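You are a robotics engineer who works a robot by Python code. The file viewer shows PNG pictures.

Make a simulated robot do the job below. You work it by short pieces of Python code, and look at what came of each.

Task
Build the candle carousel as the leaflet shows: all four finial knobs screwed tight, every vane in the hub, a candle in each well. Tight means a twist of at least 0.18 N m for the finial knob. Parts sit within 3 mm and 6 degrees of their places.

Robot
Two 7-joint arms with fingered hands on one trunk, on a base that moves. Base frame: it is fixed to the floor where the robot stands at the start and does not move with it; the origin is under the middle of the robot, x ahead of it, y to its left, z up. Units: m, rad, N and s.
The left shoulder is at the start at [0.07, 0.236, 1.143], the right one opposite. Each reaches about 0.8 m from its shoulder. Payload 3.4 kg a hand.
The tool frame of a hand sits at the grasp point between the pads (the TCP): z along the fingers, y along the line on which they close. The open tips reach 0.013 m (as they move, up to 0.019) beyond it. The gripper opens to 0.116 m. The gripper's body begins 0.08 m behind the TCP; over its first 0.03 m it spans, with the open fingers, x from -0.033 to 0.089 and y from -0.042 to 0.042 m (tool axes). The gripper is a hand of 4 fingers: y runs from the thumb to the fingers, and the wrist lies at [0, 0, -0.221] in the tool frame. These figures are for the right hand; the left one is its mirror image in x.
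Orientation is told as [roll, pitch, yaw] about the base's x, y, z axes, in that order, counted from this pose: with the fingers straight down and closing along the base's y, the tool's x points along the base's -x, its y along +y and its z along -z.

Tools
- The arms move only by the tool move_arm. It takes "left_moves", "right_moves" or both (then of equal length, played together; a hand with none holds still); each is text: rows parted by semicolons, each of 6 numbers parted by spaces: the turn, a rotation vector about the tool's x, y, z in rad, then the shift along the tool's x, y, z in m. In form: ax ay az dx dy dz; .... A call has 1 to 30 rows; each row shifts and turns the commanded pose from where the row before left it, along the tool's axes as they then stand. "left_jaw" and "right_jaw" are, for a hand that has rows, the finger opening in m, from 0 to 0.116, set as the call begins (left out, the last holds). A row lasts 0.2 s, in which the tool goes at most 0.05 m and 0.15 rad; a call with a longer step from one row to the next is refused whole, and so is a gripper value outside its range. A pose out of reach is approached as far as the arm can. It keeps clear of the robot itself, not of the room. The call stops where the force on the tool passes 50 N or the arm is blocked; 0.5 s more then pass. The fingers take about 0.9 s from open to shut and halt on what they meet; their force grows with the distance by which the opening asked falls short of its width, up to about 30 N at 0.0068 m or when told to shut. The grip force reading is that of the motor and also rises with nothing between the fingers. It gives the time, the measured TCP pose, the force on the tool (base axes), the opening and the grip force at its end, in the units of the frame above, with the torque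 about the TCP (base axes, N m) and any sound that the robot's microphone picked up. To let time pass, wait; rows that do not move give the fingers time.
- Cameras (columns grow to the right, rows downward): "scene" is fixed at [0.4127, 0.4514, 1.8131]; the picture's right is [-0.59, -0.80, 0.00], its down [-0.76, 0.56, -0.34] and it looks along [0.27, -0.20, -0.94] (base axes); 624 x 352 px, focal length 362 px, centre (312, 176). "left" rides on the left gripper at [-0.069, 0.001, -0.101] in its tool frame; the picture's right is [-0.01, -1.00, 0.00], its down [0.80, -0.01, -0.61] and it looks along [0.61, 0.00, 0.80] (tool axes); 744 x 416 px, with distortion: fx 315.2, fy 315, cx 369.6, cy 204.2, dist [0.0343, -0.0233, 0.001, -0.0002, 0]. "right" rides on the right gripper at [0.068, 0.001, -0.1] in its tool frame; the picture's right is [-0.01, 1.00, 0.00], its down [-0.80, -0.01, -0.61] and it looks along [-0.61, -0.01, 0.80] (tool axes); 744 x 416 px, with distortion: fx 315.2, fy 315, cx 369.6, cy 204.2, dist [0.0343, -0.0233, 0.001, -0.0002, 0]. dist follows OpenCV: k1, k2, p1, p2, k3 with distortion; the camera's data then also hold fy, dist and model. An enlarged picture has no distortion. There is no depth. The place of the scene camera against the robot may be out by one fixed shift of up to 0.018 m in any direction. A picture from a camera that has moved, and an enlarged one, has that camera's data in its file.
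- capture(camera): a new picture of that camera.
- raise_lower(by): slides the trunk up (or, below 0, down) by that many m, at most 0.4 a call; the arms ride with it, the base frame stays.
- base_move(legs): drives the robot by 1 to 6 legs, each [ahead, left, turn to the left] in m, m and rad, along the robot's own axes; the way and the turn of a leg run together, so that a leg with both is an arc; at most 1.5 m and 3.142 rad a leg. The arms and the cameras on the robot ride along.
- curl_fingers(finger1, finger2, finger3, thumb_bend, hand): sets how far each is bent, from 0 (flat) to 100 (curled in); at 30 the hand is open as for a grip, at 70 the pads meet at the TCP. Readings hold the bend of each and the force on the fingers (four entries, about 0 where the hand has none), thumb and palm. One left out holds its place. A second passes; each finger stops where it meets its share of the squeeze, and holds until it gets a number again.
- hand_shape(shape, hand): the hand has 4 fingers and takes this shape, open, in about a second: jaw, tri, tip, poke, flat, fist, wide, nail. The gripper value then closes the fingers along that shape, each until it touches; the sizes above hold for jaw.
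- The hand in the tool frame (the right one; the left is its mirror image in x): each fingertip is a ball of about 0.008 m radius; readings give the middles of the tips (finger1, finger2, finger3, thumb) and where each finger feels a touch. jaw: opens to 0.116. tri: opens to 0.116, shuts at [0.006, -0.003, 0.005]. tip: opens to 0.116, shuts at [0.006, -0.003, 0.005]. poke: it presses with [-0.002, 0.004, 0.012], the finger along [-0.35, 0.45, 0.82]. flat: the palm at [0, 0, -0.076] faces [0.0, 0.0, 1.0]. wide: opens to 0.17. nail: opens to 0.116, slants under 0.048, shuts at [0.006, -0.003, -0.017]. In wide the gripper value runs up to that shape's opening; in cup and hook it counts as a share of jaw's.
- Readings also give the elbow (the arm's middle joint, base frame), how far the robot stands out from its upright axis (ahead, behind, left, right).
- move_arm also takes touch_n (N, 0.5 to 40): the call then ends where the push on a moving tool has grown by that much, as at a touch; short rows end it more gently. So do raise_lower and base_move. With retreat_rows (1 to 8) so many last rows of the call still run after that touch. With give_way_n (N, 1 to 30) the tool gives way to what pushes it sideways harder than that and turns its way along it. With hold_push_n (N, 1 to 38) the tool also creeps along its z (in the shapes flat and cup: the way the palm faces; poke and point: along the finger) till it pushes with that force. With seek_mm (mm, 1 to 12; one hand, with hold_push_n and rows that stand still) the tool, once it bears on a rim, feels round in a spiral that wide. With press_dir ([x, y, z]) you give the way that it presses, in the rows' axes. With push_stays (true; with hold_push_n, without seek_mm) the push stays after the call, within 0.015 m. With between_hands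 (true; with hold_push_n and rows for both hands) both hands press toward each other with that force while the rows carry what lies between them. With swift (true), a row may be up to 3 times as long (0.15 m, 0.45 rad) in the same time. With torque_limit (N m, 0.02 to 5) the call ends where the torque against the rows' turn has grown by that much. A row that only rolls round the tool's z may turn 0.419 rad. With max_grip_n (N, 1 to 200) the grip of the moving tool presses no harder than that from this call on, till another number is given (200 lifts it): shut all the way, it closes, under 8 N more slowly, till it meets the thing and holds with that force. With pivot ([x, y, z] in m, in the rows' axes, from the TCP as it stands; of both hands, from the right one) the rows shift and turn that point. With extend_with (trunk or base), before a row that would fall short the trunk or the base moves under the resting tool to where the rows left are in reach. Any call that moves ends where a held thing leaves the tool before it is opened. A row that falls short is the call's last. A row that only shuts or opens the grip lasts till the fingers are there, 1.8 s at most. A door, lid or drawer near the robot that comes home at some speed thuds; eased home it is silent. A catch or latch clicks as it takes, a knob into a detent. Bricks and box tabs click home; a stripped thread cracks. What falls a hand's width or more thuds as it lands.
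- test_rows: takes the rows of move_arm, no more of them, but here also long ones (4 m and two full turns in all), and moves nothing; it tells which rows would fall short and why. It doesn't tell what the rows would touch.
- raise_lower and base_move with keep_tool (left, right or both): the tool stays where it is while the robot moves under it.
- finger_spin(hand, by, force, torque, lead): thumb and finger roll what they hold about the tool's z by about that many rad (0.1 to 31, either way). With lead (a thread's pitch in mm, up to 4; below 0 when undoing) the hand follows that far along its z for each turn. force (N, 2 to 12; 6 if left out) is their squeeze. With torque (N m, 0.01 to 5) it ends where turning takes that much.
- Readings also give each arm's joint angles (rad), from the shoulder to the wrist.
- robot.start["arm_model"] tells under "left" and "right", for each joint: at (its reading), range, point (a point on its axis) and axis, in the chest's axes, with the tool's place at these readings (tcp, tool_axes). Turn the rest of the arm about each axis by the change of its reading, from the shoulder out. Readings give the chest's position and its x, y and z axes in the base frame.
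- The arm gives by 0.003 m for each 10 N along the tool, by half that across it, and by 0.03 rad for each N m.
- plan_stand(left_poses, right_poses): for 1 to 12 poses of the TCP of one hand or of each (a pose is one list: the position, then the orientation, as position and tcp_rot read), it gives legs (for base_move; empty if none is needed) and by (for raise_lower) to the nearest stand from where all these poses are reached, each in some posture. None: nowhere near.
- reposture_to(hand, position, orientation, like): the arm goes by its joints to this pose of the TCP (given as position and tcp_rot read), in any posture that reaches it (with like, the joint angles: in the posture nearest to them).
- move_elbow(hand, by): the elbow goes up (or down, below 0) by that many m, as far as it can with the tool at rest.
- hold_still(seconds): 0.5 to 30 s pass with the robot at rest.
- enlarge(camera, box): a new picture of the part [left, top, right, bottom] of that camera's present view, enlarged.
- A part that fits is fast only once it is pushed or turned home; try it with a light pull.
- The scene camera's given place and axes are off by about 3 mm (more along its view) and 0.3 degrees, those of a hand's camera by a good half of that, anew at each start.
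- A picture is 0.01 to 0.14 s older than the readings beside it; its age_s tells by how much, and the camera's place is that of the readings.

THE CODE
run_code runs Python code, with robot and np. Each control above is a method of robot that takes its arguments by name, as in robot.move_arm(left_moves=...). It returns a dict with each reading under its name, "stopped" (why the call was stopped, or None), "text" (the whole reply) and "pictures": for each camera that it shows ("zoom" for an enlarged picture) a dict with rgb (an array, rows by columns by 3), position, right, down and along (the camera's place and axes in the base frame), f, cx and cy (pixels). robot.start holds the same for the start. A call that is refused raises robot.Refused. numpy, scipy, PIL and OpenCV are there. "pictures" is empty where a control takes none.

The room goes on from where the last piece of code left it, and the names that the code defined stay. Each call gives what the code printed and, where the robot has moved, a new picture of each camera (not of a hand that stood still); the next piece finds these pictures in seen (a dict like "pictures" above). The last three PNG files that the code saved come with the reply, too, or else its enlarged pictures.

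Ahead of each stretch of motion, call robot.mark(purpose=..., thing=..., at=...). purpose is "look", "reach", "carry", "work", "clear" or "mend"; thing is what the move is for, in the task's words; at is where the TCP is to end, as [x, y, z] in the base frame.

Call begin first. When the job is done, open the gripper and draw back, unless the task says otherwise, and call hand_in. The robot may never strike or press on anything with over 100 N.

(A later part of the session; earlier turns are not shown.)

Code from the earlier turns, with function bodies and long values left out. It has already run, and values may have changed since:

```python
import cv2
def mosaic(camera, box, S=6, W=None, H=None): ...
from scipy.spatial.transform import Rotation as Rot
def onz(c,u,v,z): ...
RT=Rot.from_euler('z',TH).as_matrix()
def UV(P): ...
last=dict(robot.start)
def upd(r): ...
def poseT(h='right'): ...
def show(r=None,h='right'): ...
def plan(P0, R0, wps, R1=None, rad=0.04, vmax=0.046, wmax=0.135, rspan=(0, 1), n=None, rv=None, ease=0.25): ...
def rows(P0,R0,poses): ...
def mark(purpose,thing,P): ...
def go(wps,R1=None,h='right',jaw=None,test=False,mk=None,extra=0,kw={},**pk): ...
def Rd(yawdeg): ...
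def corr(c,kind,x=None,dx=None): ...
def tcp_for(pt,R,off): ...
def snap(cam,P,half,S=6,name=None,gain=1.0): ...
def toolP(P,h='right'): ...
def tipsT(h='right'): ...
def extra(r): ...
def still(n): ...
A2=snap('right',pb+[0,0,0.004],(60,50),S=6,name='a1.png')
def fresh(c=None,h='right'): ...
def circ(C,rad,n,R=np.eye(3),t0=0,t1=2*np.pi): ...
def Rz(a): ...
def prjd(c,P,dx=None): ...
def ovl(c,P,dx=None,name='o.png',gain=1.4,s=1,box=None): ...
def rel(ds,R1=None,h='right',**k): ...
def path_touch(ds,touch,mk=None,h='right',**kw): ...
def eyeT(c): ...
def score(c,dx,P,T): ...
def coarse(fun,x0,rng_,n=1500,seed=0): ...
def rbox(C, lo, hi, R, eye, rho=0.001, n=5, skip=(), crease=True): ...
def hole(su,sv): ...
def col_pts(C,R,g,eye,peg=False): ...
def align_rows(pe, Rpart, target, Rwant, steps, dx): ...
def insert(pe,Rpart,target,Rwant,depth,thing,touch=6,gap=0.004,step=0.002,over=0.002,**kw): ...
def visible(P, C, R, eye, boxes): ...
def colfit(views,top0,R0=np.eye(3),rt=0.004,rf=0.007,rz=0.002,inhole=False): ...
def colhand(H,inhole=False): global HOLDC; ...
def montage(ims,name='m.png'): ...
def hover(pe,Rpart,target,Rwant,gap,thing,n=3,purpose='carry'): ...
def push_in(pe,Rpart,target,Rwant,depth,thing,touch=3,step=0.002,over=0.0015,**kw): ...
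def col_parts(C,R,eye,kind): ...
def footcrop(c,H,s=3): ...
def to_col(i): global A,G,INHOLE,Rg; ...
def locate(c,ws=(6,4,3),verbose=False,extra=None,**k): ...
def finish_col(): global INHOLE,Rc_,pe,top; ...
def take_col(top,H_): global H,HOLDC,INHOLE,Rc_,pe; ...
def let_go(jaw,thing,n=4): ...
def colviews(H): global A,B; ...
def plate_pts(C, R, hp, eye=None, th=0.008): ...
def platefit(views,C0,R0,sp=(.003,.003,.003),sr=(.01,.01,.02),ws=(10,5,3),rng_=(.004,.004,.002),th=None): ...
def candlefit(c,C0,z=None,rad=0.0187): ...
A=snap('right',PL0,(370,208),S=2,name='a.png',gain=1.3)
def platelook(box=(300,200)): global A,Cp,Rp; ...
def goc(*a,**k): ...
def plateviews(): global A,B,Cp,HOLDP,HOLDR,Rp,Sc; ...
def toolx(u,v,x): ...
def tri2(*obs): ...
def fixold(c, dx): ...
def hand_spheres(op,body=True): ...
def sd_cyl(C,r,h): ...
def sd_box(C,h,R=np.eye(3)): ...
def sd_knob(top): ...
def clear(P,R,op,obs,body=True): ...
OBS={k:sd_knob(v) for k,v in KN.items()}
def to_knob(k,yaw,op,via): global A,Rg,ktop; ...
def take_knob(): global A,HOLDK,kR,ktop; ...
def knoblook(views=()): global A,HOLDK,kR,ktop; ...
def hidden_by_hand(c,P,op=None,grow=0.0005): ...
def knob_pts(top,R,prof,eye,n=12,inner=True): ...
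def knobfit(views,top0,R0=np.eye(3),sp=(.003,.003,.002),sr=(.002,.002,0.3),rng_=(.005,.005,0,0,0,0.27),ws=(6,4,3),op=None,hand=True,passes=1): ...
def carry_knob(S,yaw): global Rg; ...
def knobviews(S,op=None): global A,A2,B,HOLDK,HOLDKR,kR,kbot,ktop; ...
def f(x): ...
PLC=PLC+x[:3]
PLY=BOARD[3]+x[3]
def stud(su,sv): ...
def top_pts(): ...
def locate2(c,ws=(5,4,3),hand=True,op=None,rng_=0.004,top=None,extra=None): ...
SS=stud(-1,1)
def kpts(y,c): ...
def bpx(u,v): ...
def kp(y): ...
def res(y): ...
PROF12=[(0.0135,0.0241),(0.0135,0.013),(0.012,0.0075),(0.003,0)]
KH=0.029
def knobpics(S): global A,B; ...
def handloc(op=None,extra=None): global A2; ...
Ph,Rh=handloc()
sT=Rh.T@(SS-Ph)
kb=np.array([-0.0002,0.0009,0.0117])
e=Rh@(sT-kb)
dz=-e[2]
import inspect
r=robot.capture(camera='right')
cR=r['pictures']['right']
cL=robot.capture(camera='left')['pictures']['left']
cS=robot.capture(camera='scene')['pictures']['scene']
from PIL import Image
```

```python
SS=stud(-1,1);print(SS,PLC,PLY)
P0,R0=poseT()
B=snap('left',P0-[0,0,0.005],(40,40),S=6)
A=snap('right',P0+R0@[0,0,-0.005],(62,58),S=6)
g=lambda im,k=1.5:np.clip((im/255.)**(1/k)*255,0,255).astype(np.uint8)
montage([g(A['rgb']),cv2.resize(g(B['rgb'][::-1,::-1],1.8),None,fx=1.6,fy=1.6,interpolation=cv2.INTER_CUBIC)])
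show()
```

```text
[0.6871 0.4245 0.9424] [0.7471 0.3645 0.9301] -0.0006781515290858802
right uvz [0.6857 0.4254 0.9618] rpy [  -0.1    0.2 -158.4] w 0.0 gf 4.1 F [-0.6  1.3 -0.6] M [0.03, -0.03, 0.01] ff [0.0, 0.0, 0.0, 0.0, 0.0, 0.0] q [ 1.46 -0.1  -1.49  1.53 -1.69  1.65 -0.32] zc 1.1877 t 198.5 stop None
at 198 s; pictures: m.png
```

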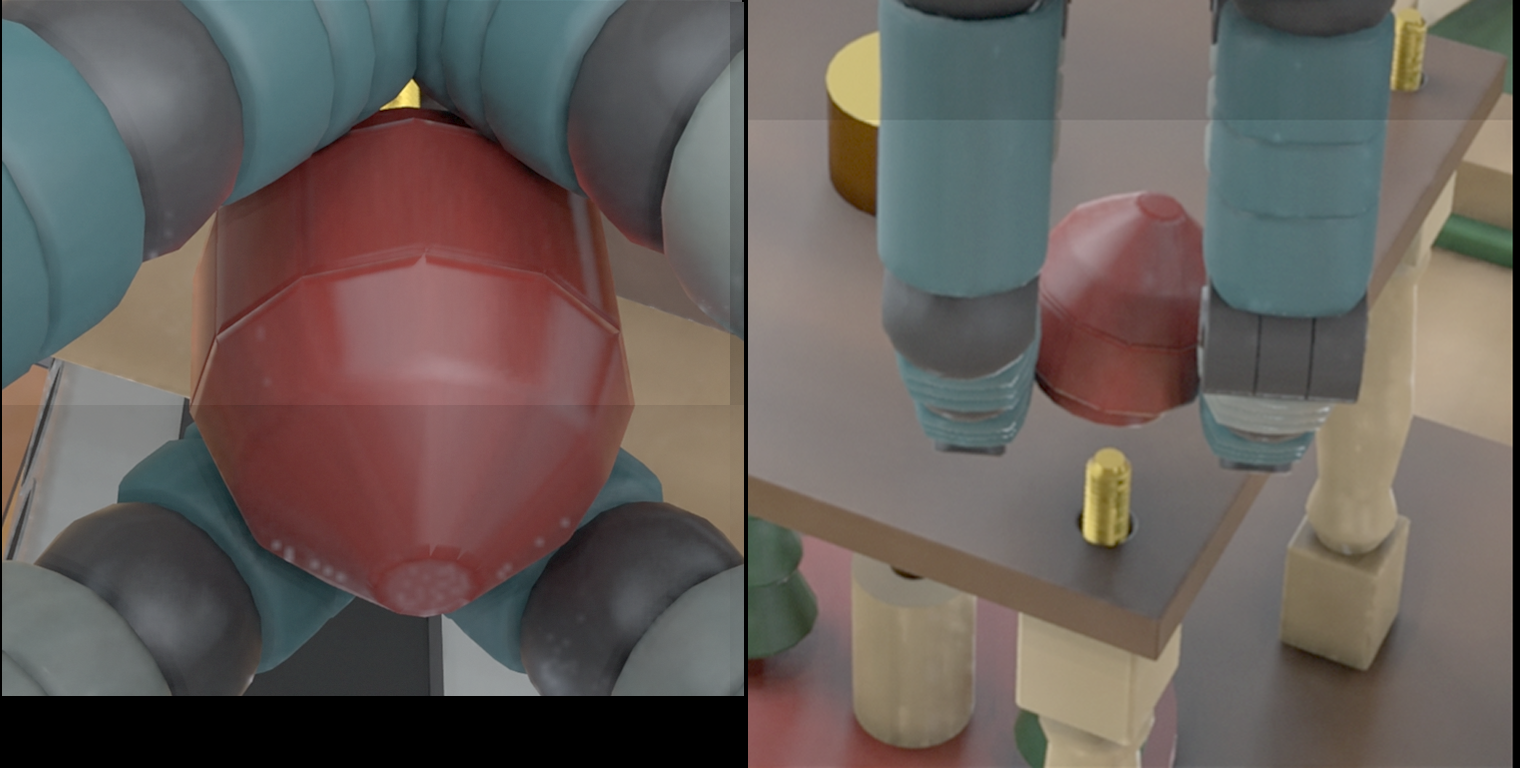

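```python
P0,R0=poseT()
SPOT=np.array([0.752,0.421,PLC[2]+0.0142])
r=goc([[0.715,0.423,P0[2]+0.001],[0.745,0.4215,P0[2]-0.002],SPOT],None,rad=0.015,vmax=0.012,mk=('mend','finial knob'))
P0,R0=poseT()
B=snap('left',P0-[0,0,0.005],(40,40),S=6)
A=snap('right',P0+R0@[0,0,-0.005],(62,58),S=6)
montage([g(A['rgb']),cv2.resize(g(B['rgb'][::-1,::-1],1.8),None,fx=1.6,fy=1.6,interpolation=cv2.INTER_CUBIC)])
```

```text
right uvz [0.7515 0.4193 0.9448] rpy [  -0.1    0.3 -158.6] w 0.0 gf 7.6 F [-0.4 -0.4  2.7] M [0.0, -0.07, -0.04] ff [0.0, 0.1, 0.1, 0.1, 0.0, 0.0] q [ 1.46 -0.12 -1.51  1.29 -1.7   1.6  -0.55] zc 1.1877 t 200.9 stop None
at 201 s; pictures: scene, right, m.png
```

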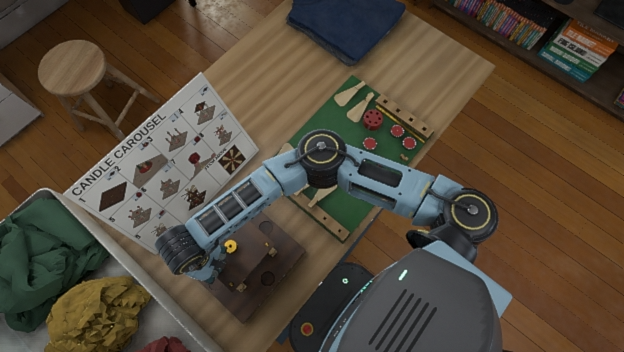

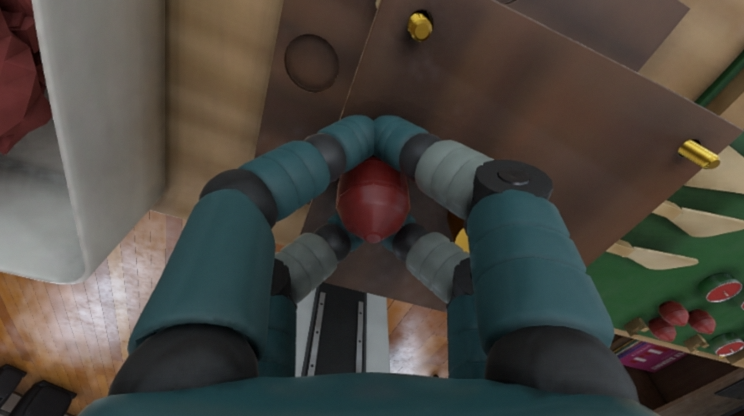

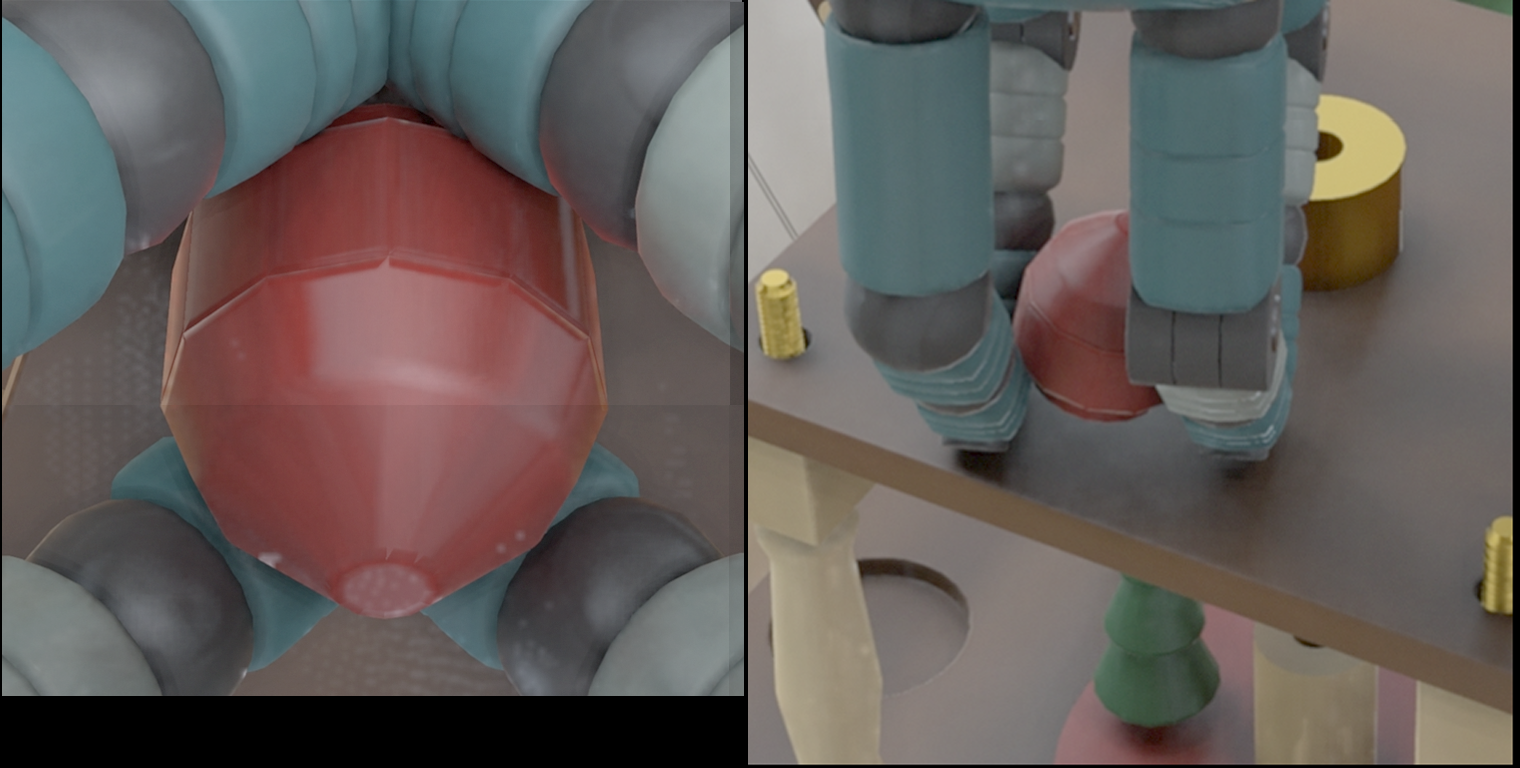

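```python
P0,R0=poseT();mark('mend','finial knob',P0+[0,0,0.001])
r=upd(robot.move_arm(right_moves='0 0 0 0 0 -0.001; '+still(2),right_jaw=0.012));show();extra(r);print(last['right_fingertips'])
P0,R0=poseT()
B=snap('left',P0-[0,0,0.005],(40,40),S=6)
A=snap('right',P0+R0@[0,0,-0.002],(62,58),S=6)
montage([g(A['rgb']),cv2.resize(g(B['rgb'][::-1,::-1],1.8),None,fx=1.6,fy=1.6,interpolation=cv2.INTER_CUBIC)])
```

```text
right uvz [0.7516 0.4195 0.9443] rpy [  -0.1    0.3 -158.6] w 0.012 gf 0.0 F [-0.7 -0.3 -0.5] M [-0.04, 0.01, 0.01] ff [0.1, 0.1, 0.0, 0.1, 0.0, 0.0] q [ 1.46 -0.12 -1.51  1.29 -1.7   1.6  -0.55] zc 1.1877 t 201.8 stop None
  >> right_mean force: [-0.05, 0.09, 0.48]
[[0.0187, 0.0144, 0.0043], [-0.019, 0.0135, 0.0052], [-0.0195, -0.0139, 0.0046], [0.0193, -0.0137, 0.0049]]
at 202 s; pictures: scene, right, m.png
```

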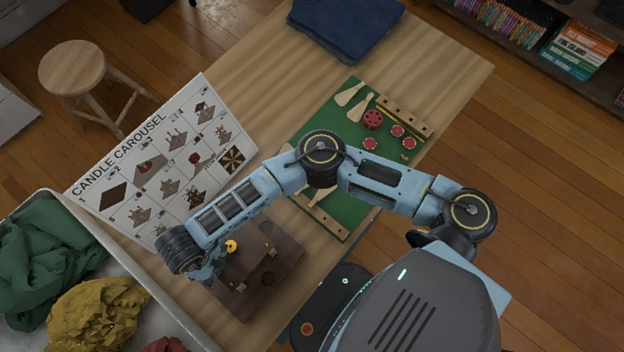

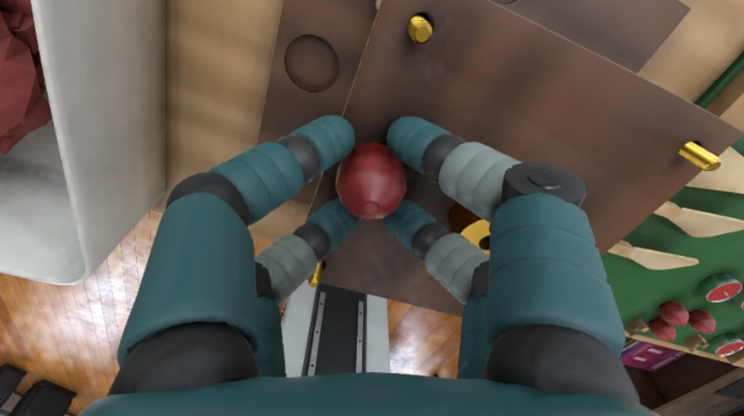

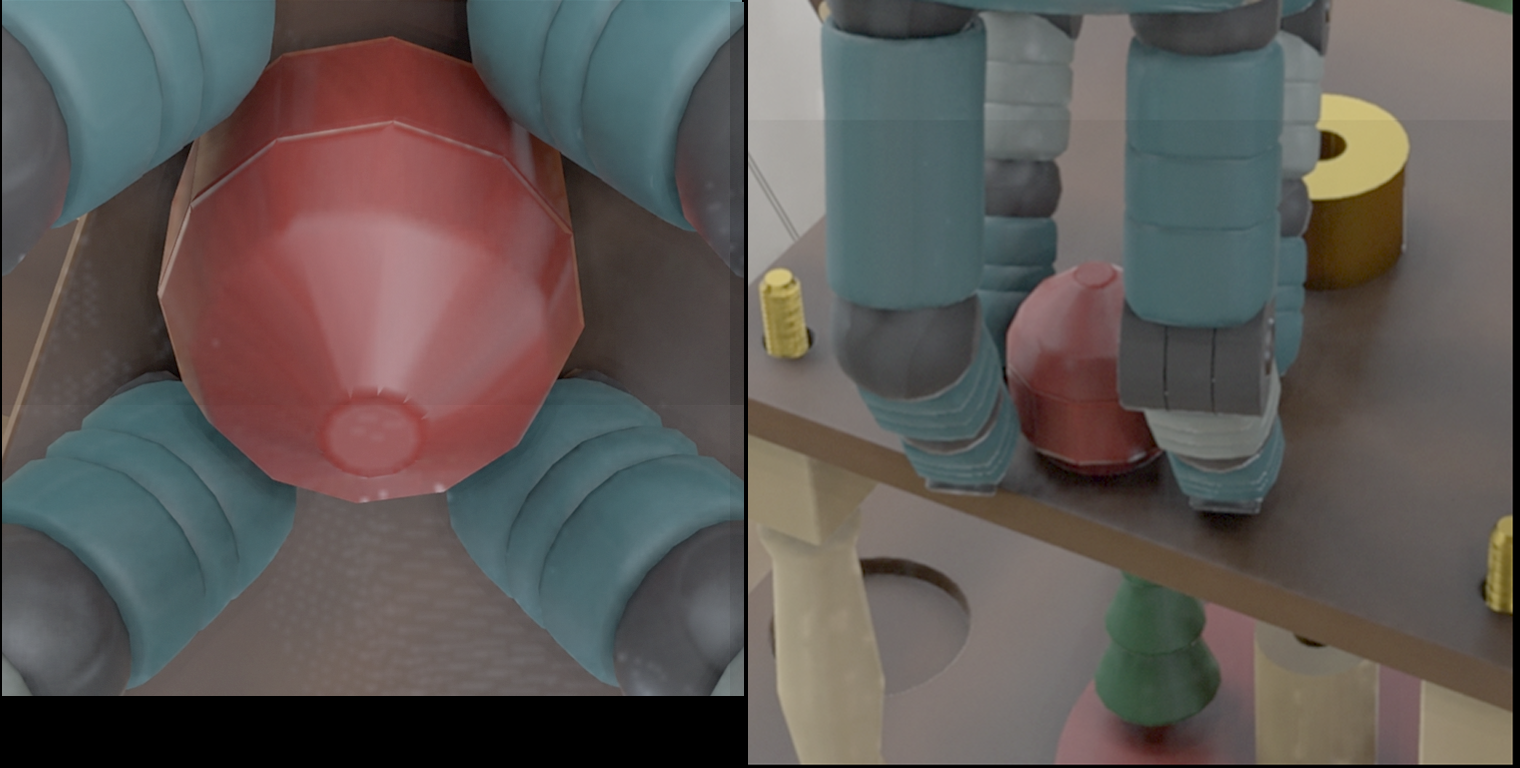

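```python
fresh(A);Pt,Rt_=handloc(op=0.012);print('true hand',Pt,'dx',A['dx'])
locate2(B,op=0.012)
P0,R0=poseT()
ktop,kR,o=knobfit([A],np.r_[Pt[:2],PLC[2]+KH],Rz(np.radians(18)),sp=(.003,.003,.0005),rng_=(.003,.003,0,0,0,0.2),op=0.012)
print('tool',toolP(ktop-A['dx'][:3]))
Pk,Tk=knob_pts(ktop,kR,PROF12,eyeT(B))
montage([ovl(A,o[0][2],A['dx'],None),cv2.resize(ovl(B,Pk,B['dx'],None,gain=1.8)[::-1,::-1],None,fx=1.6,fy=1.6)])
```

```text
efit n 76 inl 64 med 0.25
true hand [0.7513 0.4207 0.9444] dx [-0.0012 -0.0002 -0.0007 -0.0005 -0.0006 -0.0004]
efit n 20 inl 14 med 0.45
efit n 67 inl 47 med 0.39
knob top [0.7539 0.4208 0.9596] axis [0.0012 0.0009 1.    ] yaw 16.0 sd [0.0001 0.     0.0001 0.0018 0.0018]
tool [ 0.0026  0.0008 -0.0152]
at 202 s; pictures: m.png
```

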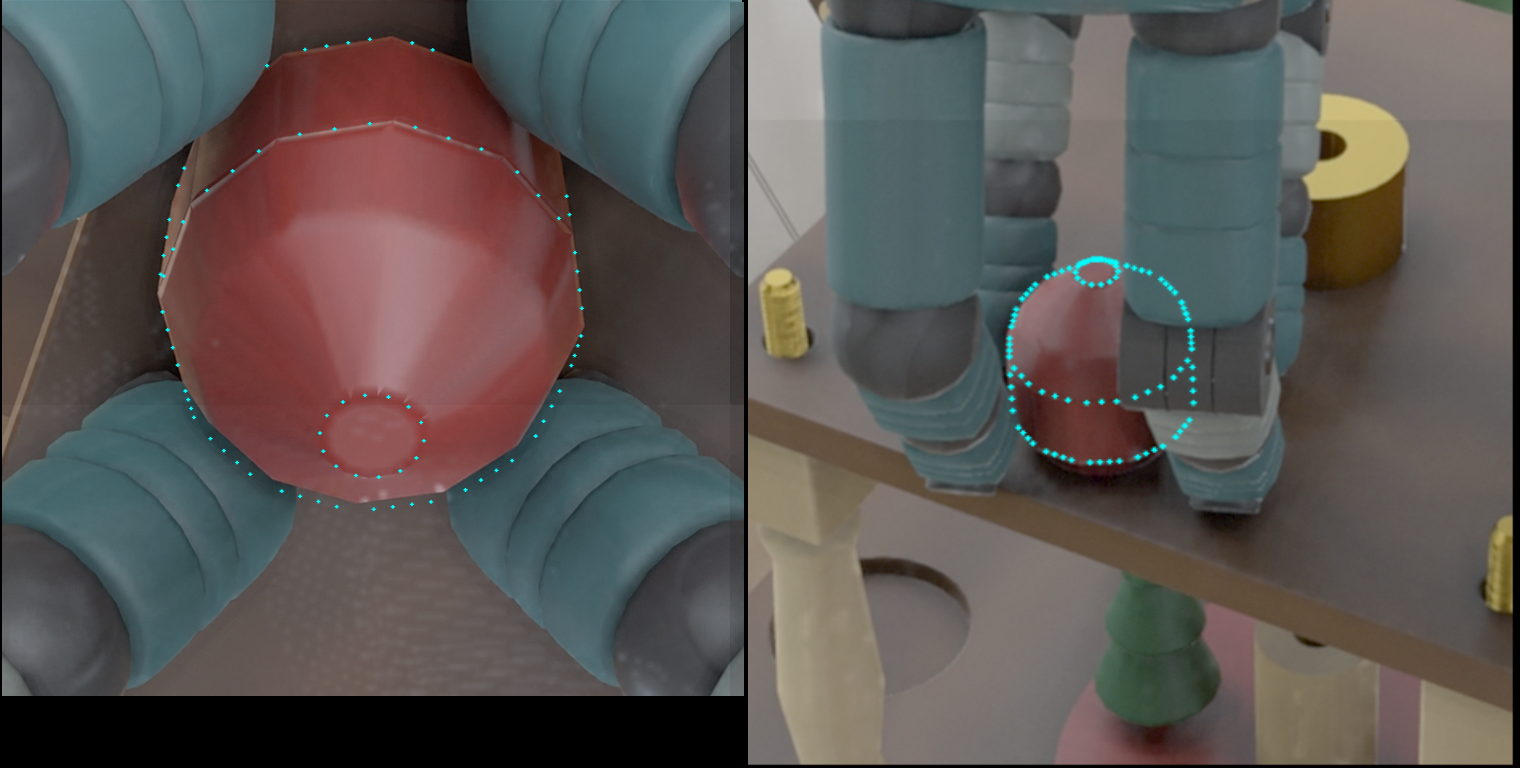

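```python
from scipy.optimize import least_squares
KA,KB=A,B
obsA=[(1,0,395,122),(1,1,277,140),(1,2,191,207),(1,3,160,291),(1,-1,503,157),(1,-2,571,232),(1,-3,583,323),
      (2,4,207,425),(2,5,275,479),(2,6,360,502),(2,7,445,491),(2,8,518,447),(0,0,391,37),(0,1,283,57),(3,0,372,432)]
def kv(p,ring,i):
    cu,cv,yaw,r0,h0,r1,h1,r2,h2,H=p
    r,h=[(r0,h0),(r1,h1),(r2,h2),(0,H)][ring];a=yaw+i*np.pi/6
    return np.array([cu+r*np.cos(a),cv+r*np.sin(a),PLC[2]+h])
p0=np.array([ktop[0],ktop[1],np.radians(16),.0135,.005,.0135,.016,.0115,.0215,.029])
for sgn in(1,-1):
    def res(p):
        o=[prjd(A,kv(p,rg,sgn*i),A['dx'])[0]-[u,v] for rg,i,u,v in obsA]
        return np.r_[np.ravel(o),(p[3]-p[5])/0.00005,(p-p0)/np.array([.003,.003,1,.001,.002,.001,.001,.002,.003,.001])]
    s=least_squares(res,p0,x_scale=np.abs(p0)*0+[.001,.001,.1,.001,.001,.001,.001,.001,.001,.001],loss='soft_l1');print(sgn,s.cost,np.round(s.x,5));print(res(s.x)[:30].round(1))
    if s.cost<60: kp=s.x
V=np.array([kv(kp,rg,i) for rg in range(3) for i in range(12)]+[kv(kp,3,0)])
m=prjd(B,ktop,B['dx'])[0].astype(int)
montage([ovl(A,V,A['dx'],None),ovl(B,V,B['dx'],None,gain=1.8,s=4,box=[m[0]-90,m[1]-150,m[0]+90,m[1]+30])[::-1,::-1]])
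```

```text
1 17.832947528323594 [0.7537 0.4206 0.2855 0.0134 0.0052 0.0134 0.0161 0.0111 0.022  0.0287]
[-2.6 -0.6  0.  -0.3  0.8 -2.2  0.1  3.4 -1.4 -0.5 -0.   0.5  0.3  1.4  4.7 -0.2 -1.8  0.4 -1.9  1.   1.3 -0.1 -0.3 -1.5 -0.1  1.3  0.6 -1.1  1.   0. ]
-1 1290.927915678986 [ 0.7671  0.4259  0.4416 -0.0125 -0.013  -0.0125  0.0158 -0.0069  0.0576  0.0472]
[  -9.3  160.3    6.7  125.8   10.5    0.2    0.1 -173.2  -18.4   96.8  -13.2  -46.8    2.4 -232.4   10.5  106.1   -1.2    0.    -0.3  -46.2    4.4  -21.6
   -2.3   68.1   -7.8   33.3   14.9   -1.6   -0.    -0.1]
at 202 s; pictures: m.png
```

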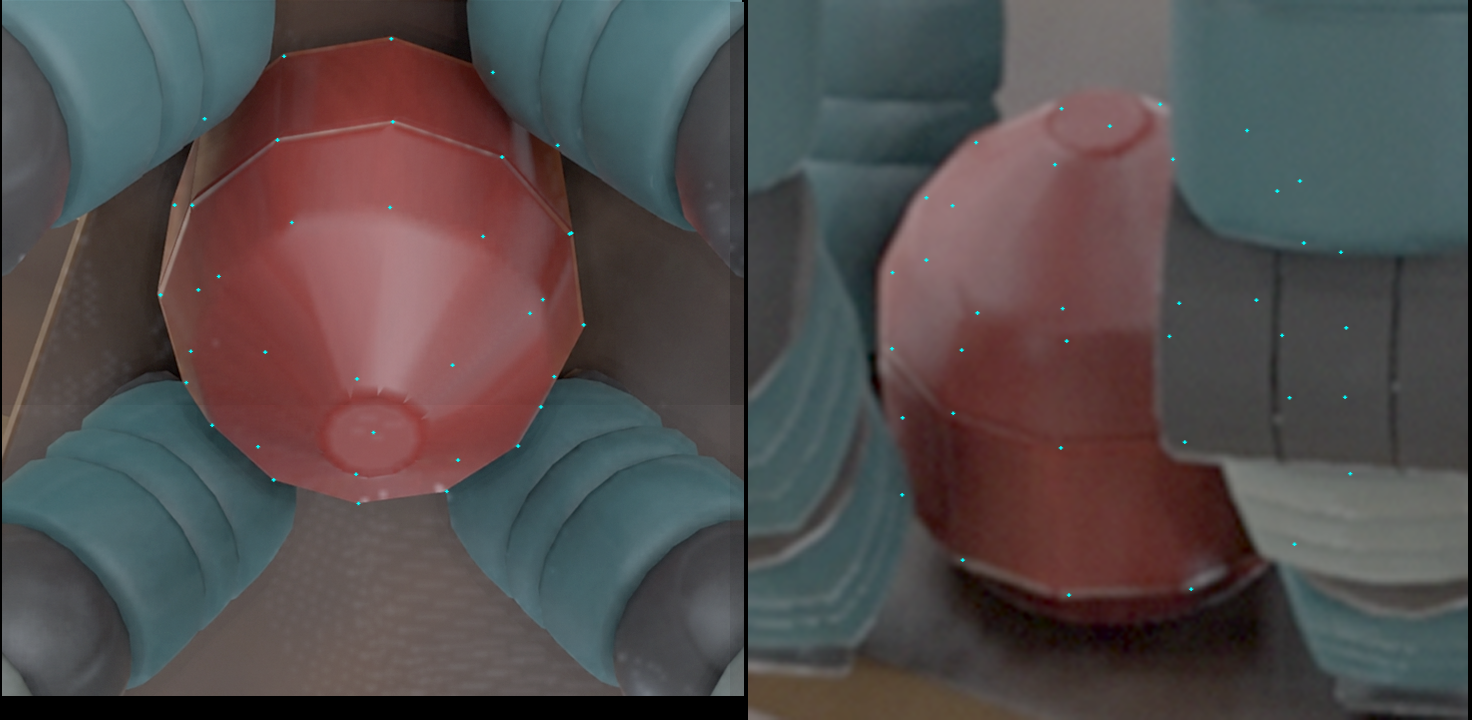

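```python
PROF12=[(0.0135,0.0238),(0.0135,0.0128),(0.0112,0.0069),(0.003,0)]
ktop,kR,o=knobfit([KA],np.r_[kp[:2],PLC[2]+KH],Rz(kp[2]),sp=(.003,.003,.0005),rng_=(.001,.001,0,0,0,0.02),op=0.012)
PINK=np.array([0.019,0,0.0047]);GH=0.0115
Rg=Rd(181.3);kb=np.r_[ktop[:2],PLC[2]]
Pg=tcp_for(kb+[0,0,GH],Rg,PINK)
P0,R0=poseT();dxh=A['dx'][:3];Pt=P0+dxh
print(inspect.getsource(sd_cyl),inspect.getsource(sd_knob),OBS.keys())
ob={'bush':sd_cyl(np.r_[PLC[:2],PLC[2]],0.014,0.018) if False else (lambda Q:np.hypot(np.maximum(np.linalg.norm(Q[:,:2]-PLC[:2],axis=1)-0.014,0),np.maximum(Q[:,2]-PLC[2]-0.018,0))),
    'knob':lambda Q:np.hypot(np.maximum(np.linalg.norm(Q[:,:2]-kb[:2],axis=1)-0.0135,0),np.maximum(Q[:,2]-PLC[2]-0.022,0))}
Pm=np.r_[Pt[0]-0.001,kb[1],Pg[2]]
for P,R,op in[(Pt,R0,0.026),(Pm,Rg,0.026),(Pm,Rg,0.037),((Pm+Pg)/2,Rg,0.037),(Pg,Rg,0.037)]:
    print([clear(P,R,op,{k:v}) for k,v in ob.items()])
```

```text
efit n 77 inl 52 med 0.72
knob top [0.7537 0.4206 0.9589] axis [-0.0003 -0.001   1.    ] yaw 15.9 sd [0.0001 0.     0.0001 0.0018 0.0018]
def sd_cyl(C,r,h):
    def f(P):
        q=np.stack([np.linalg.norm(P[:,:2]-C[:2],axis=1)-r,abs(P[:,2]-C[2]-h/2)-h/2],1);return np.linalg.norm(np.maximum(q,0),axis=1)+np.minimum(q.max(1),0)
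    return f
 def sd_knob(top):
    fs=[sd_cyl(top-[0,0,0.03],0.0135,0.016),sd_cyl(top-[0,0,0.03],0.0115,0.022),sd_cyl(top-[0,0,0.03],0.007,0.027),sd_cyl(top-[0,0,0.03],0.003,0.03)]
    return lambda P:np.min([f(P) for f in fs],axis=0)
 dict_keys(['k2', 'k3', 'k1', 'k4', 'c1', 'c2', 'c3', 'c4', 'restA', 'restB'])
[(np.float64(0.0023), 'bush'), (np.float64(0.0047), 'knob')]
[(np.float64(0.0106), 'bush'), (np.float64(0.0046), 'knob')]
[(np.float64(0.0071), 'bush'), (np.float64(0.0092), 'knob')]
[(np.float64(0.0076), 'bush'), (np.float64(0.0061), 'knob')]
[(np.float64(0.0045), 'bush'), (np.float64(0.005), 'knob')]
at 202 s; pictures: none, as the robot has not moved
```

```python
P0,R0=poseT()
ps=plan(P0,R0,[Pm-dxh],Rg,n=3)
mark('mend','finial knob',Pg-dxh)
r=upd(robot.move_arm(right_moves=rows(P0,R0,ps),right_jaw=0.026));show()
r=go([Pg-dxh],Rg,jaw=0.036,n=4)
P0,R0=poseT()
def knobcam(S=6):
    P0,R0=poseT();c=snap('right',P0+R0@[0.016,0,-0.001],(62,62),S=S);fresh(c);return c
A=knobcam();Pt,Rt_=handloc(op=0.036);print('true hand',Pt,'dx',A['dx'])
ktop,kR,o=knobfit([A],ktop,kR,sp=(.002,.002,.0005),rng_=(.002,.002,0,0,0,0.05),op=0.036)
print('tool',toolP(ktop-A['dx'][:3]),last['right_fingertips'])
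montage([ovl(A,np.vstack([o[0][2],tipsT()+A['dx'][:3]]),A['dx'],None)])
```

```text
right uvz [0.7531 0.4193 0.9463] rpy [   0.1    0.1 -178.7] w 0.0259 gf 0.0 F [-0.6 -0.2  0.5] M [0.02, -0.01, 0.02] ff [0.0, 0.1, 0.0, 0.0, 0.1, 0.1] q [ 1.45 -0.12 -1.5   1.29 -1.71  1.62 -0.19] zc 1.1877 t 203.0 stop None
right uvz [0.7353 0.4203 0.9472] rpy [   0.1    0.2 -178.6] w 0.0352 gf 0.0 F [0.3 0.7 0.1] M [0.01, 0.01, -0.01] ff [0.1, 0.0, 0.0, 0.0, 0.1, 0.0] q [ 1.45 -0.11 -1.5   1.36 -1.7   1.62 -0.13] zc 1.1877 t 204.1 stop None
efit n 66 inl 60 med 0.23
true hand [0.7344 0.4212 0.948 ] dx [ 0.     -0.0009 -0.0008  0.0005  0.0015  0.0004]
efit n 92 inl 67 med 0.33
knob top [0.754  0.4207 0.9593] axis [-0.0006 -0.0017  1.    ] yaw 15.8 sd [0.     0.     0.0001 0.0016 0.0016]
tool [ 0.0196  0.0009 -0.0112] [[0.02, 0.0261, 0.004], [-0.0199, 0.0263, 0.0048], [-0.0197, -0.0264, 0.0052], [0.0192, -0.0261, 0.0058]]
at 204 s; pictures: scene, right, m.png
```

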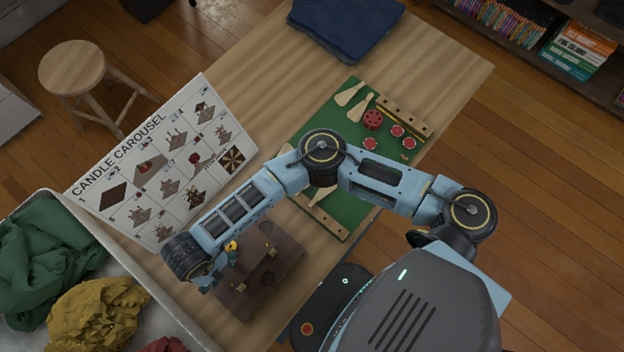

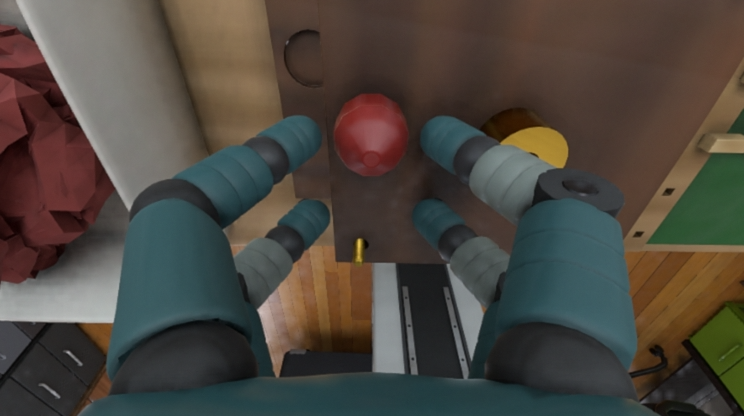

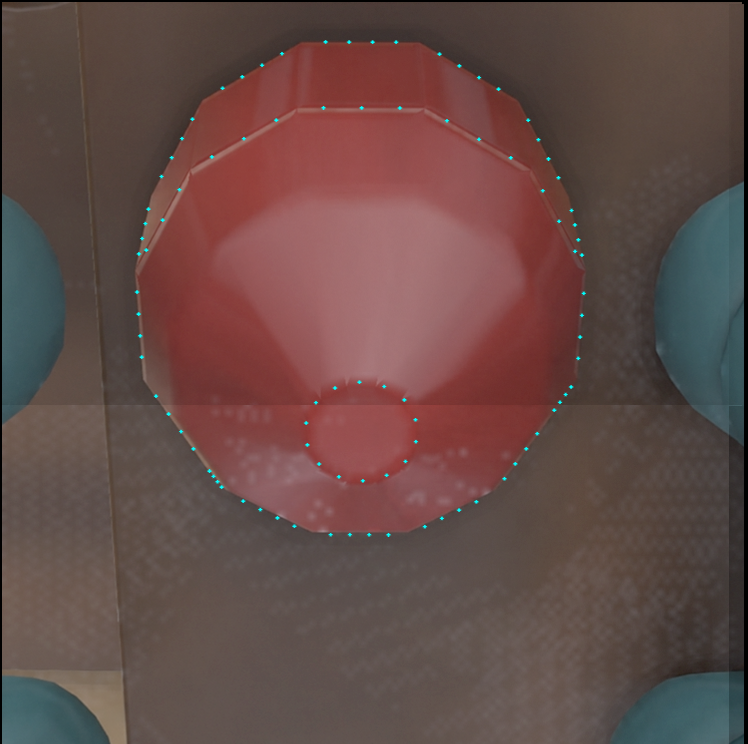

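```python
mark('mend','finial knob',poseT()[0]-[0,0,0.0015])
r=upd(robot.move_arm(right_moves='0 0 0 0 0 0.0015; '+still(2),right_jaw=0.0,max_grip_n=22));show();extra(r);print(last['right_fingertips'])
A=knobcam();Pt,Rt_=handloc(op=0.024);print('true hand',Pt,'dx',A['dx'])
ktop,kR,o=knobfit([A],ktop,kR,sp=(.002,.002,.001),sr=(.05,.05,.2),rng_=(.002,.002,0.001,0.03,0.03,0.05),op=0.024)
print('tool',toolP(ktop-A['dx'][:3]),last['right_fingertips'])
B=snap('left',ktop-[0,0,0.012],(40,40),S=6)
montage([ovl(A,np.vstack([o[0][2]]),A['dx'],None),cv2.resize(g(B['rgb'][::-1,::-1],1.8),None,fx=1.6,fy=1.6,interpolation=cv2.INTER_CUBIC)])
```

```text
right uvz [0.7349 0.4196 0.947 ] rpy [   0.1    0.1 -178.6] w 0.0176 gf 0.0 F [ 0.7  0.9 -0.1] M [-0.01, 0.0, -0.02] ff [0.1, 0.0, 0.0, 0.1, 0.1, 0.0] q [ 1.45 -0.11 -1.51  1.36 -1.71  1.62 -0.13] zc 1.1877 t 205.3 stop None
  >> right_mean force: [-0.08, 0.22, 0.64]
[[0.0183, 0.0214, 0.0048], [-0.0189, 0.0121, 0.0049], [-0.0191, -0.0118, 0.005], [0.0191, -0.0203, 0.0043]]
efit n 56 inl 50 med 0.23
true hand [0.7344 0.4214 0.9459] dx [-0.0015 -0.0012 -0.0004 -0.0011  0.0013  0.0005]
efit n 88 inl 65 med 0.57
knob top [0.7542 0.42   0.9593] axis [ 0.0019 -0.0077  1.    ] yaw 17.4 sd [0.     0.     0.0001 0.0025 0.0029]
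tool [ 0.0198  0.0019 -0.0133] [[0.0183, 0.0214, 0.0048], [-0.0189, 0.0121, 0.0049], [-0.0191, -0.0118, 0.005], [0.0191, -0.0203, 0.0043]]
at 205 s; pictures: scene, right, m.png
```

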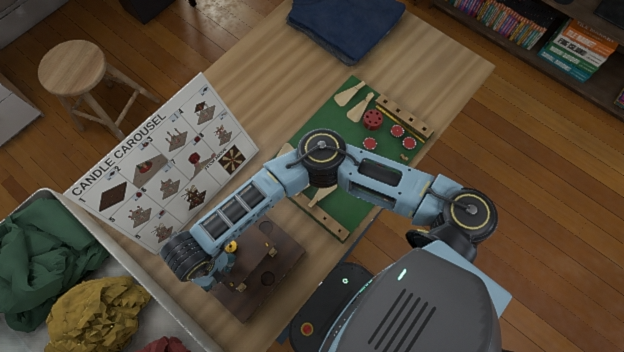

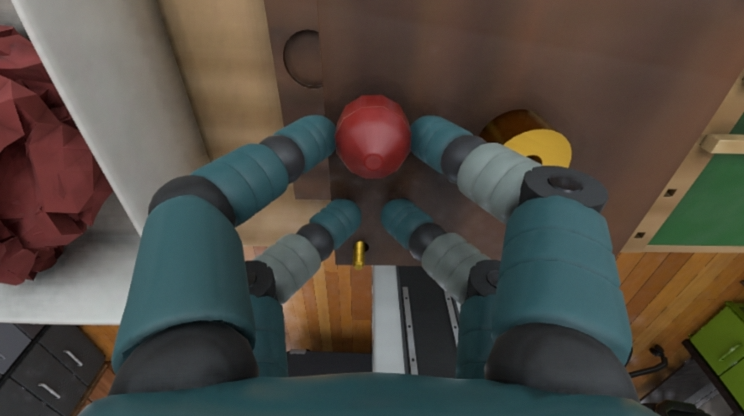

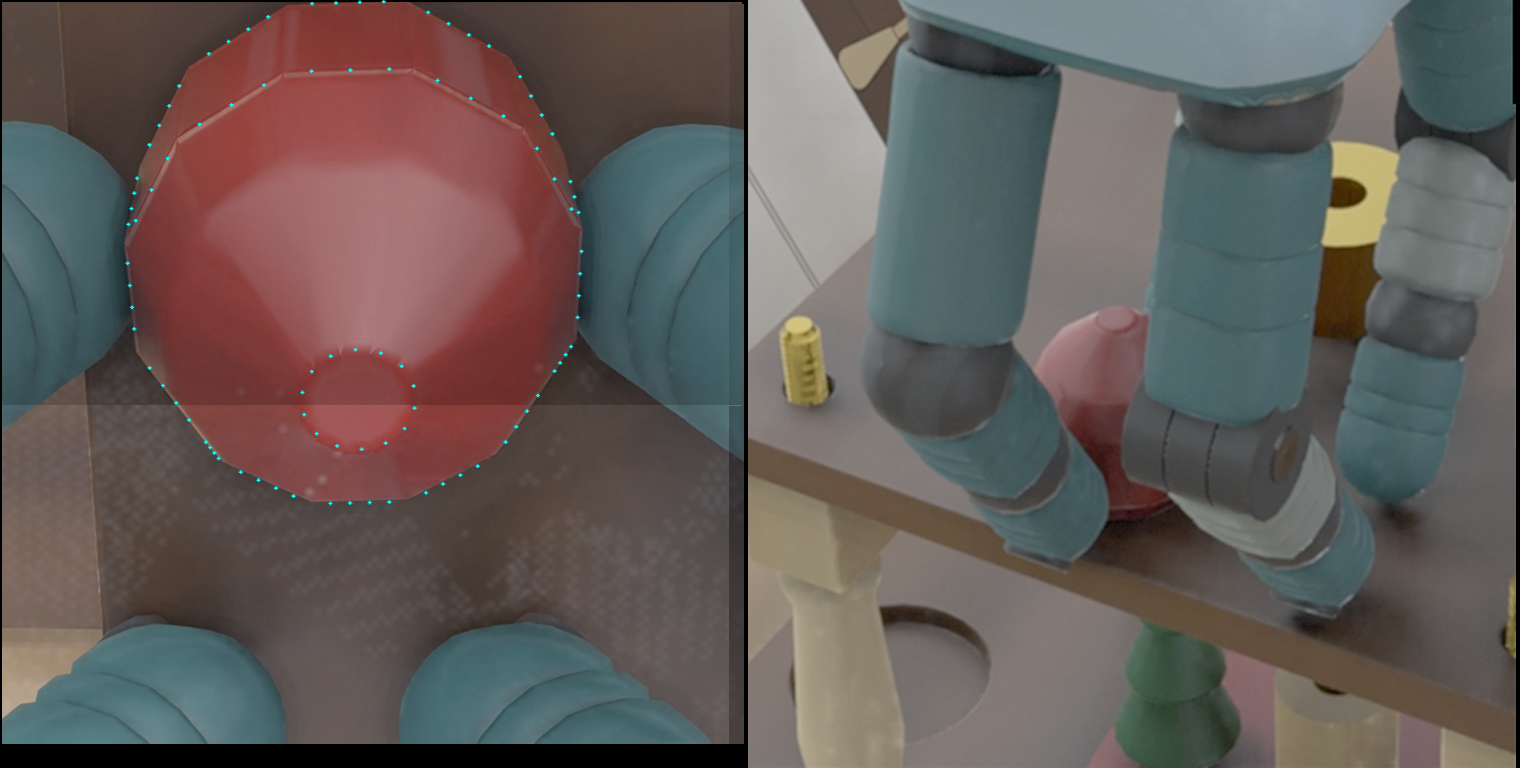

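```python
r=upd(robot.hold_still(seconds=1.0));show();extra(r);print(last['right_fingertips'])
A=knobcam();Pt,Rt_=handloc(op=0.022);print('true hand',Pt,'dx',A['dx'])
ktop,kR,o=knobfit([A],ktop,kR,sp=(.002,.002,.001),sr=(.05,.05,.2),rng_=(.002,.002,0.001,0.03,0.03,0.05),op=0.022)
print('tool',toolP(ktop-A['dx'][:3]),last['right_fingertips'])
B=snap('left',ktop-[0,0,0.012],(40,40),S=6)
montage([ovl(A,np.vstack([o[0][2]]),A['dx'],None),cv2.resize(g(B['rgb'][::-1,::-1],1.8),None,fx=1.6,fy=1.6,interpolation=cv2.INTER_CUBIC)])
```

```text
right uvz [0.7348 0.4197 0.947 ] rpy [   0.1    0.1 -178.6] w 0.013 gf 21.7 F [ 0.  -0.8  0.5] M [0.01, 0.04, 0.03] ff [20.1, 0.1, 0.0, 0.0, 20.2, 0.0] q [ 1.45 -0.11 -1.51  1.36 -1.71  1.62 -0.13] zc 1.1877 t 206.3 stop None
  >> right_mean force: [-0.05, -0.11, -0.22]
  >> right_touch: [[0.0188, 0.0137, 0.0042], -, -, [0.0184, -0.0117, 0.004]]
[[0.019, 0.0193, 0.0037], [-0.0188, 0.0052, 0.0041], [-0.0188, -0.0047, 0.0038], [0.019, -0.0158, 0.0032]]
efit n 55 inl 47 med 0.25
true hand [0.7342 0.4215 0.946 ] dx [-0.0016 -0.0012 -0.0003 -0.0012  0.0013  0.0004]
efit n 83 inl 53 med 0.67
knob top [0.7541 0.4192 0.96  ] axis [ 0.0073 -0.026   0.9996] yaw 19.6 sd [0.0001 0.     0.0001 0.0033 0.0031]
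tool [ 0.0199  0.0028 -0.014 ] [[0.019, 0.0193, 0.0037], [-0.0188, 0.0052, 0.0041], [-0.0188, -0.0047, 0.0038], [0.019, -0.0158, 0.0032]]
at 206 s; pictures: scene, right, m.png
```

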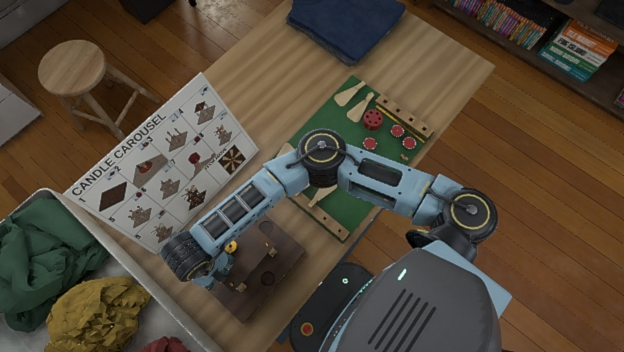

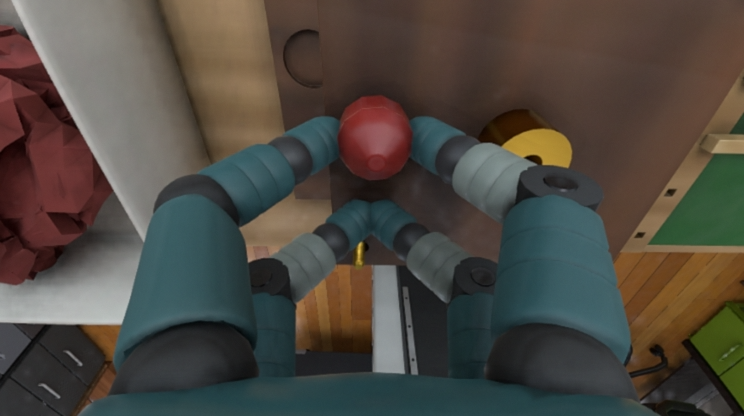

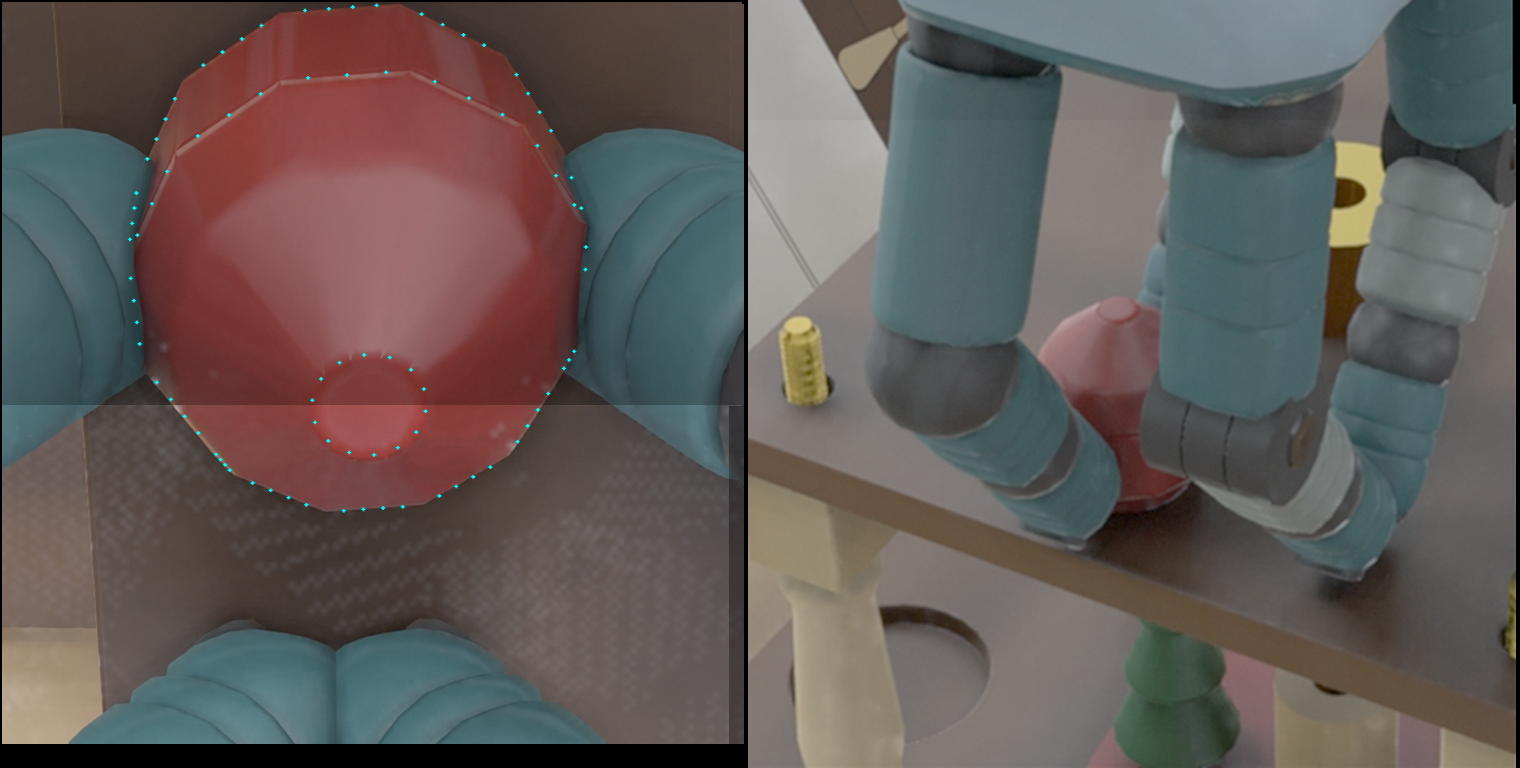

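```python
HOLDK=toolP(ktop-A['dx'][:3]);HOLDKR=poseT()[1].T@kR
def studpics(S,op):
    a=snap('right',S-[0,0,0.005],(16,18),S=6);a['dx']=A['dx']
    b=snap('left',S-[0,0,0.005],(12,14),S=6);b['dx']=B2['dx']
    return a,b
B2=snap('left',(SS+PLC-[0,0,0.03])/2,(85,85));locate2(B2,op=0.022);print(B2['dx'])
a,b=studpics(SS,0.022)
ref=lambda S:np.vstack([circ(S,0.0021,8)[0],[S],circ(np.r_[S[:2],PLC[2]],0.003,10)[0]])
montage([ovl(a,ref(SS),a['dx'],None,s=4),ovl(b,ref(SS),b['dx'],None,s=4)])
```

```text
efit n 81 inl 68 med 0.24
[-0.001  -0.0002  0.0007  0.0008 -0.001  -0.0007]
at 206 s; pictures: m.png
```

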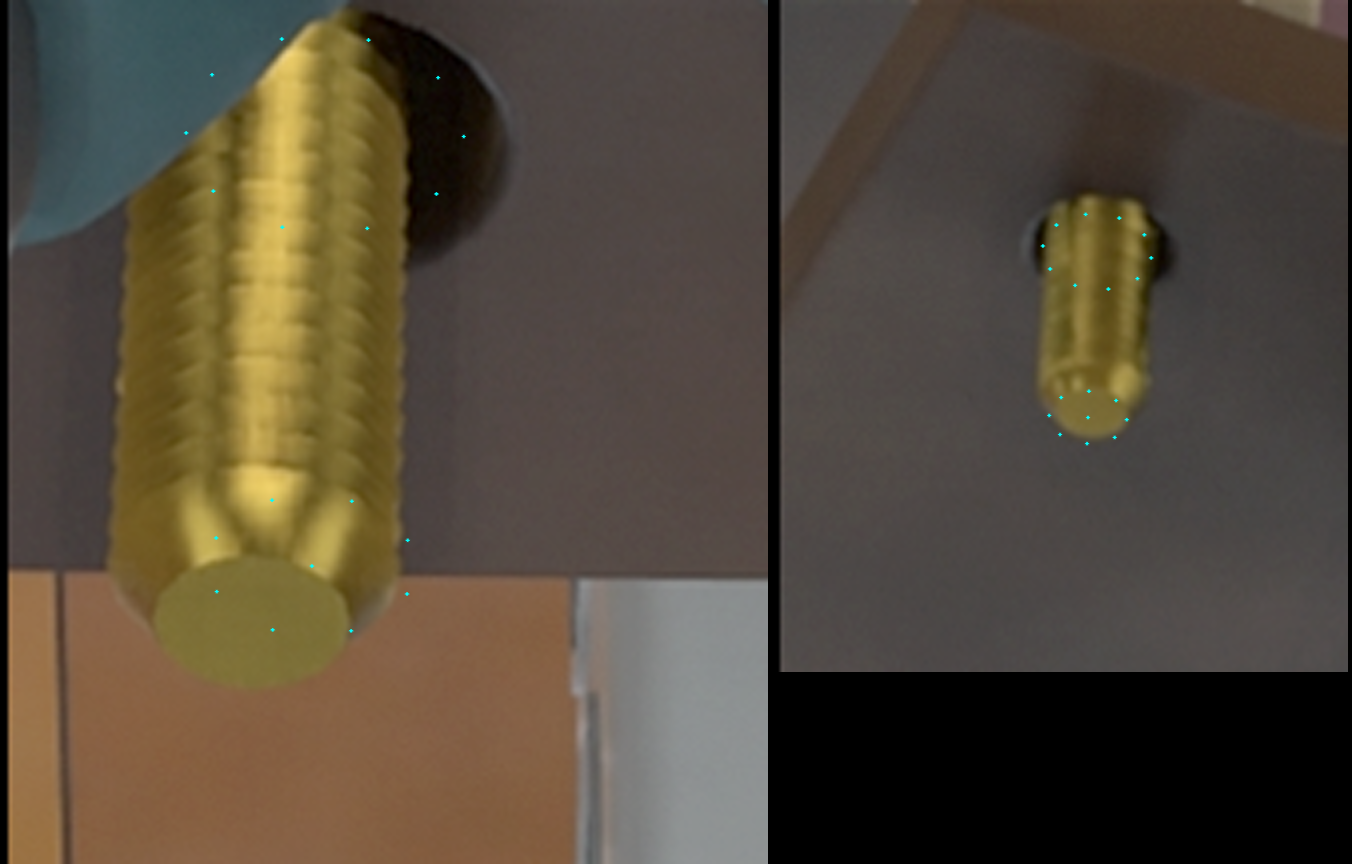

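```python
un=lambda x,s=4:(x+.5)/s-.5
S1,e=tri2((a,un(252),un(621)),(b,un(320),un(410)));print(S1,e,S1-SS)
def onz2(c,u,v,z):
    cc=corr(c,c['kind'],dx=None if c.get('dx') is None else np.r_[RT@c['dx'][:3],RT@c['dx'][3:]]);return UV(onz(cc,u+.5,v+.5,z))
for z in(.9424,.943,.9435): print(z,onz2(a,un(252),un(621),z),onz2(b,un(320),un(410),z))
# thread pitch from the picture
print(np.diff([prjd(a,SS+[0.003,0,-h],a['dx'])[0,1]*4 for h in(0.002,0.003,0.004,0.005,0.006,0.007,0.008)]))
def turn_poses(P0,R0,piv,ang,n,dz=0.0):
    # clockwise seen from above by ang about the vertical through piv
    o=[]
    for i in range(1,n+1):
        Q=Rz(-ang*i/n);o.append((piv+Q@(P0-piv)-[0,0,dz*i/n],Q@R0))
    return o
P0,R0=poseT();kb_t=HOLDK+HOLDKR@[0,0,-KH];print('knob base in tool',kb_t)
Rs=Rd(340);G=tcp_for(S1+[0,0,0.008],Rs,kb_t)-A['dx'][:3]
ps=[(P0+[0,0,0.025],R0),(G,Rd(260)),(G,Rs)]+turn_poses(G,Rs,S1,5.7,12)
print(robot.test_rows(right_moves=rows(P0,R0,ps))['text'])
```

```text
[0.6867 0.4258 0.9433] [0.0002, 0.0002] [-0.0004  0.0013  0.0009]
0.9424 [0.6854 0.4257 0.9424] [0.6871 0.4251 0.9424]
0.943 [0.6861 0.4257 0.943 ] [0.6868 0.4257 0.943 ]
0.9435 [0.6867 0.4257 0.9435] [0.6866 0.4262 0.9435]
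[-36.2998 -35.9278 -35.5615 -35.2008 -34.8455 -34.4956]
knob base in tool [0.0196 0.002  0.015 ]
every row is in reach
right fingertips at the last pose, as now bent (base frame): [[0.565, 0.586, 0.962], [0.605, 0.59, 0.962], [0.609, 0.581, 0.962], [0.58, 0.555, 0.962]]
at 206 s; pictures: scene
```

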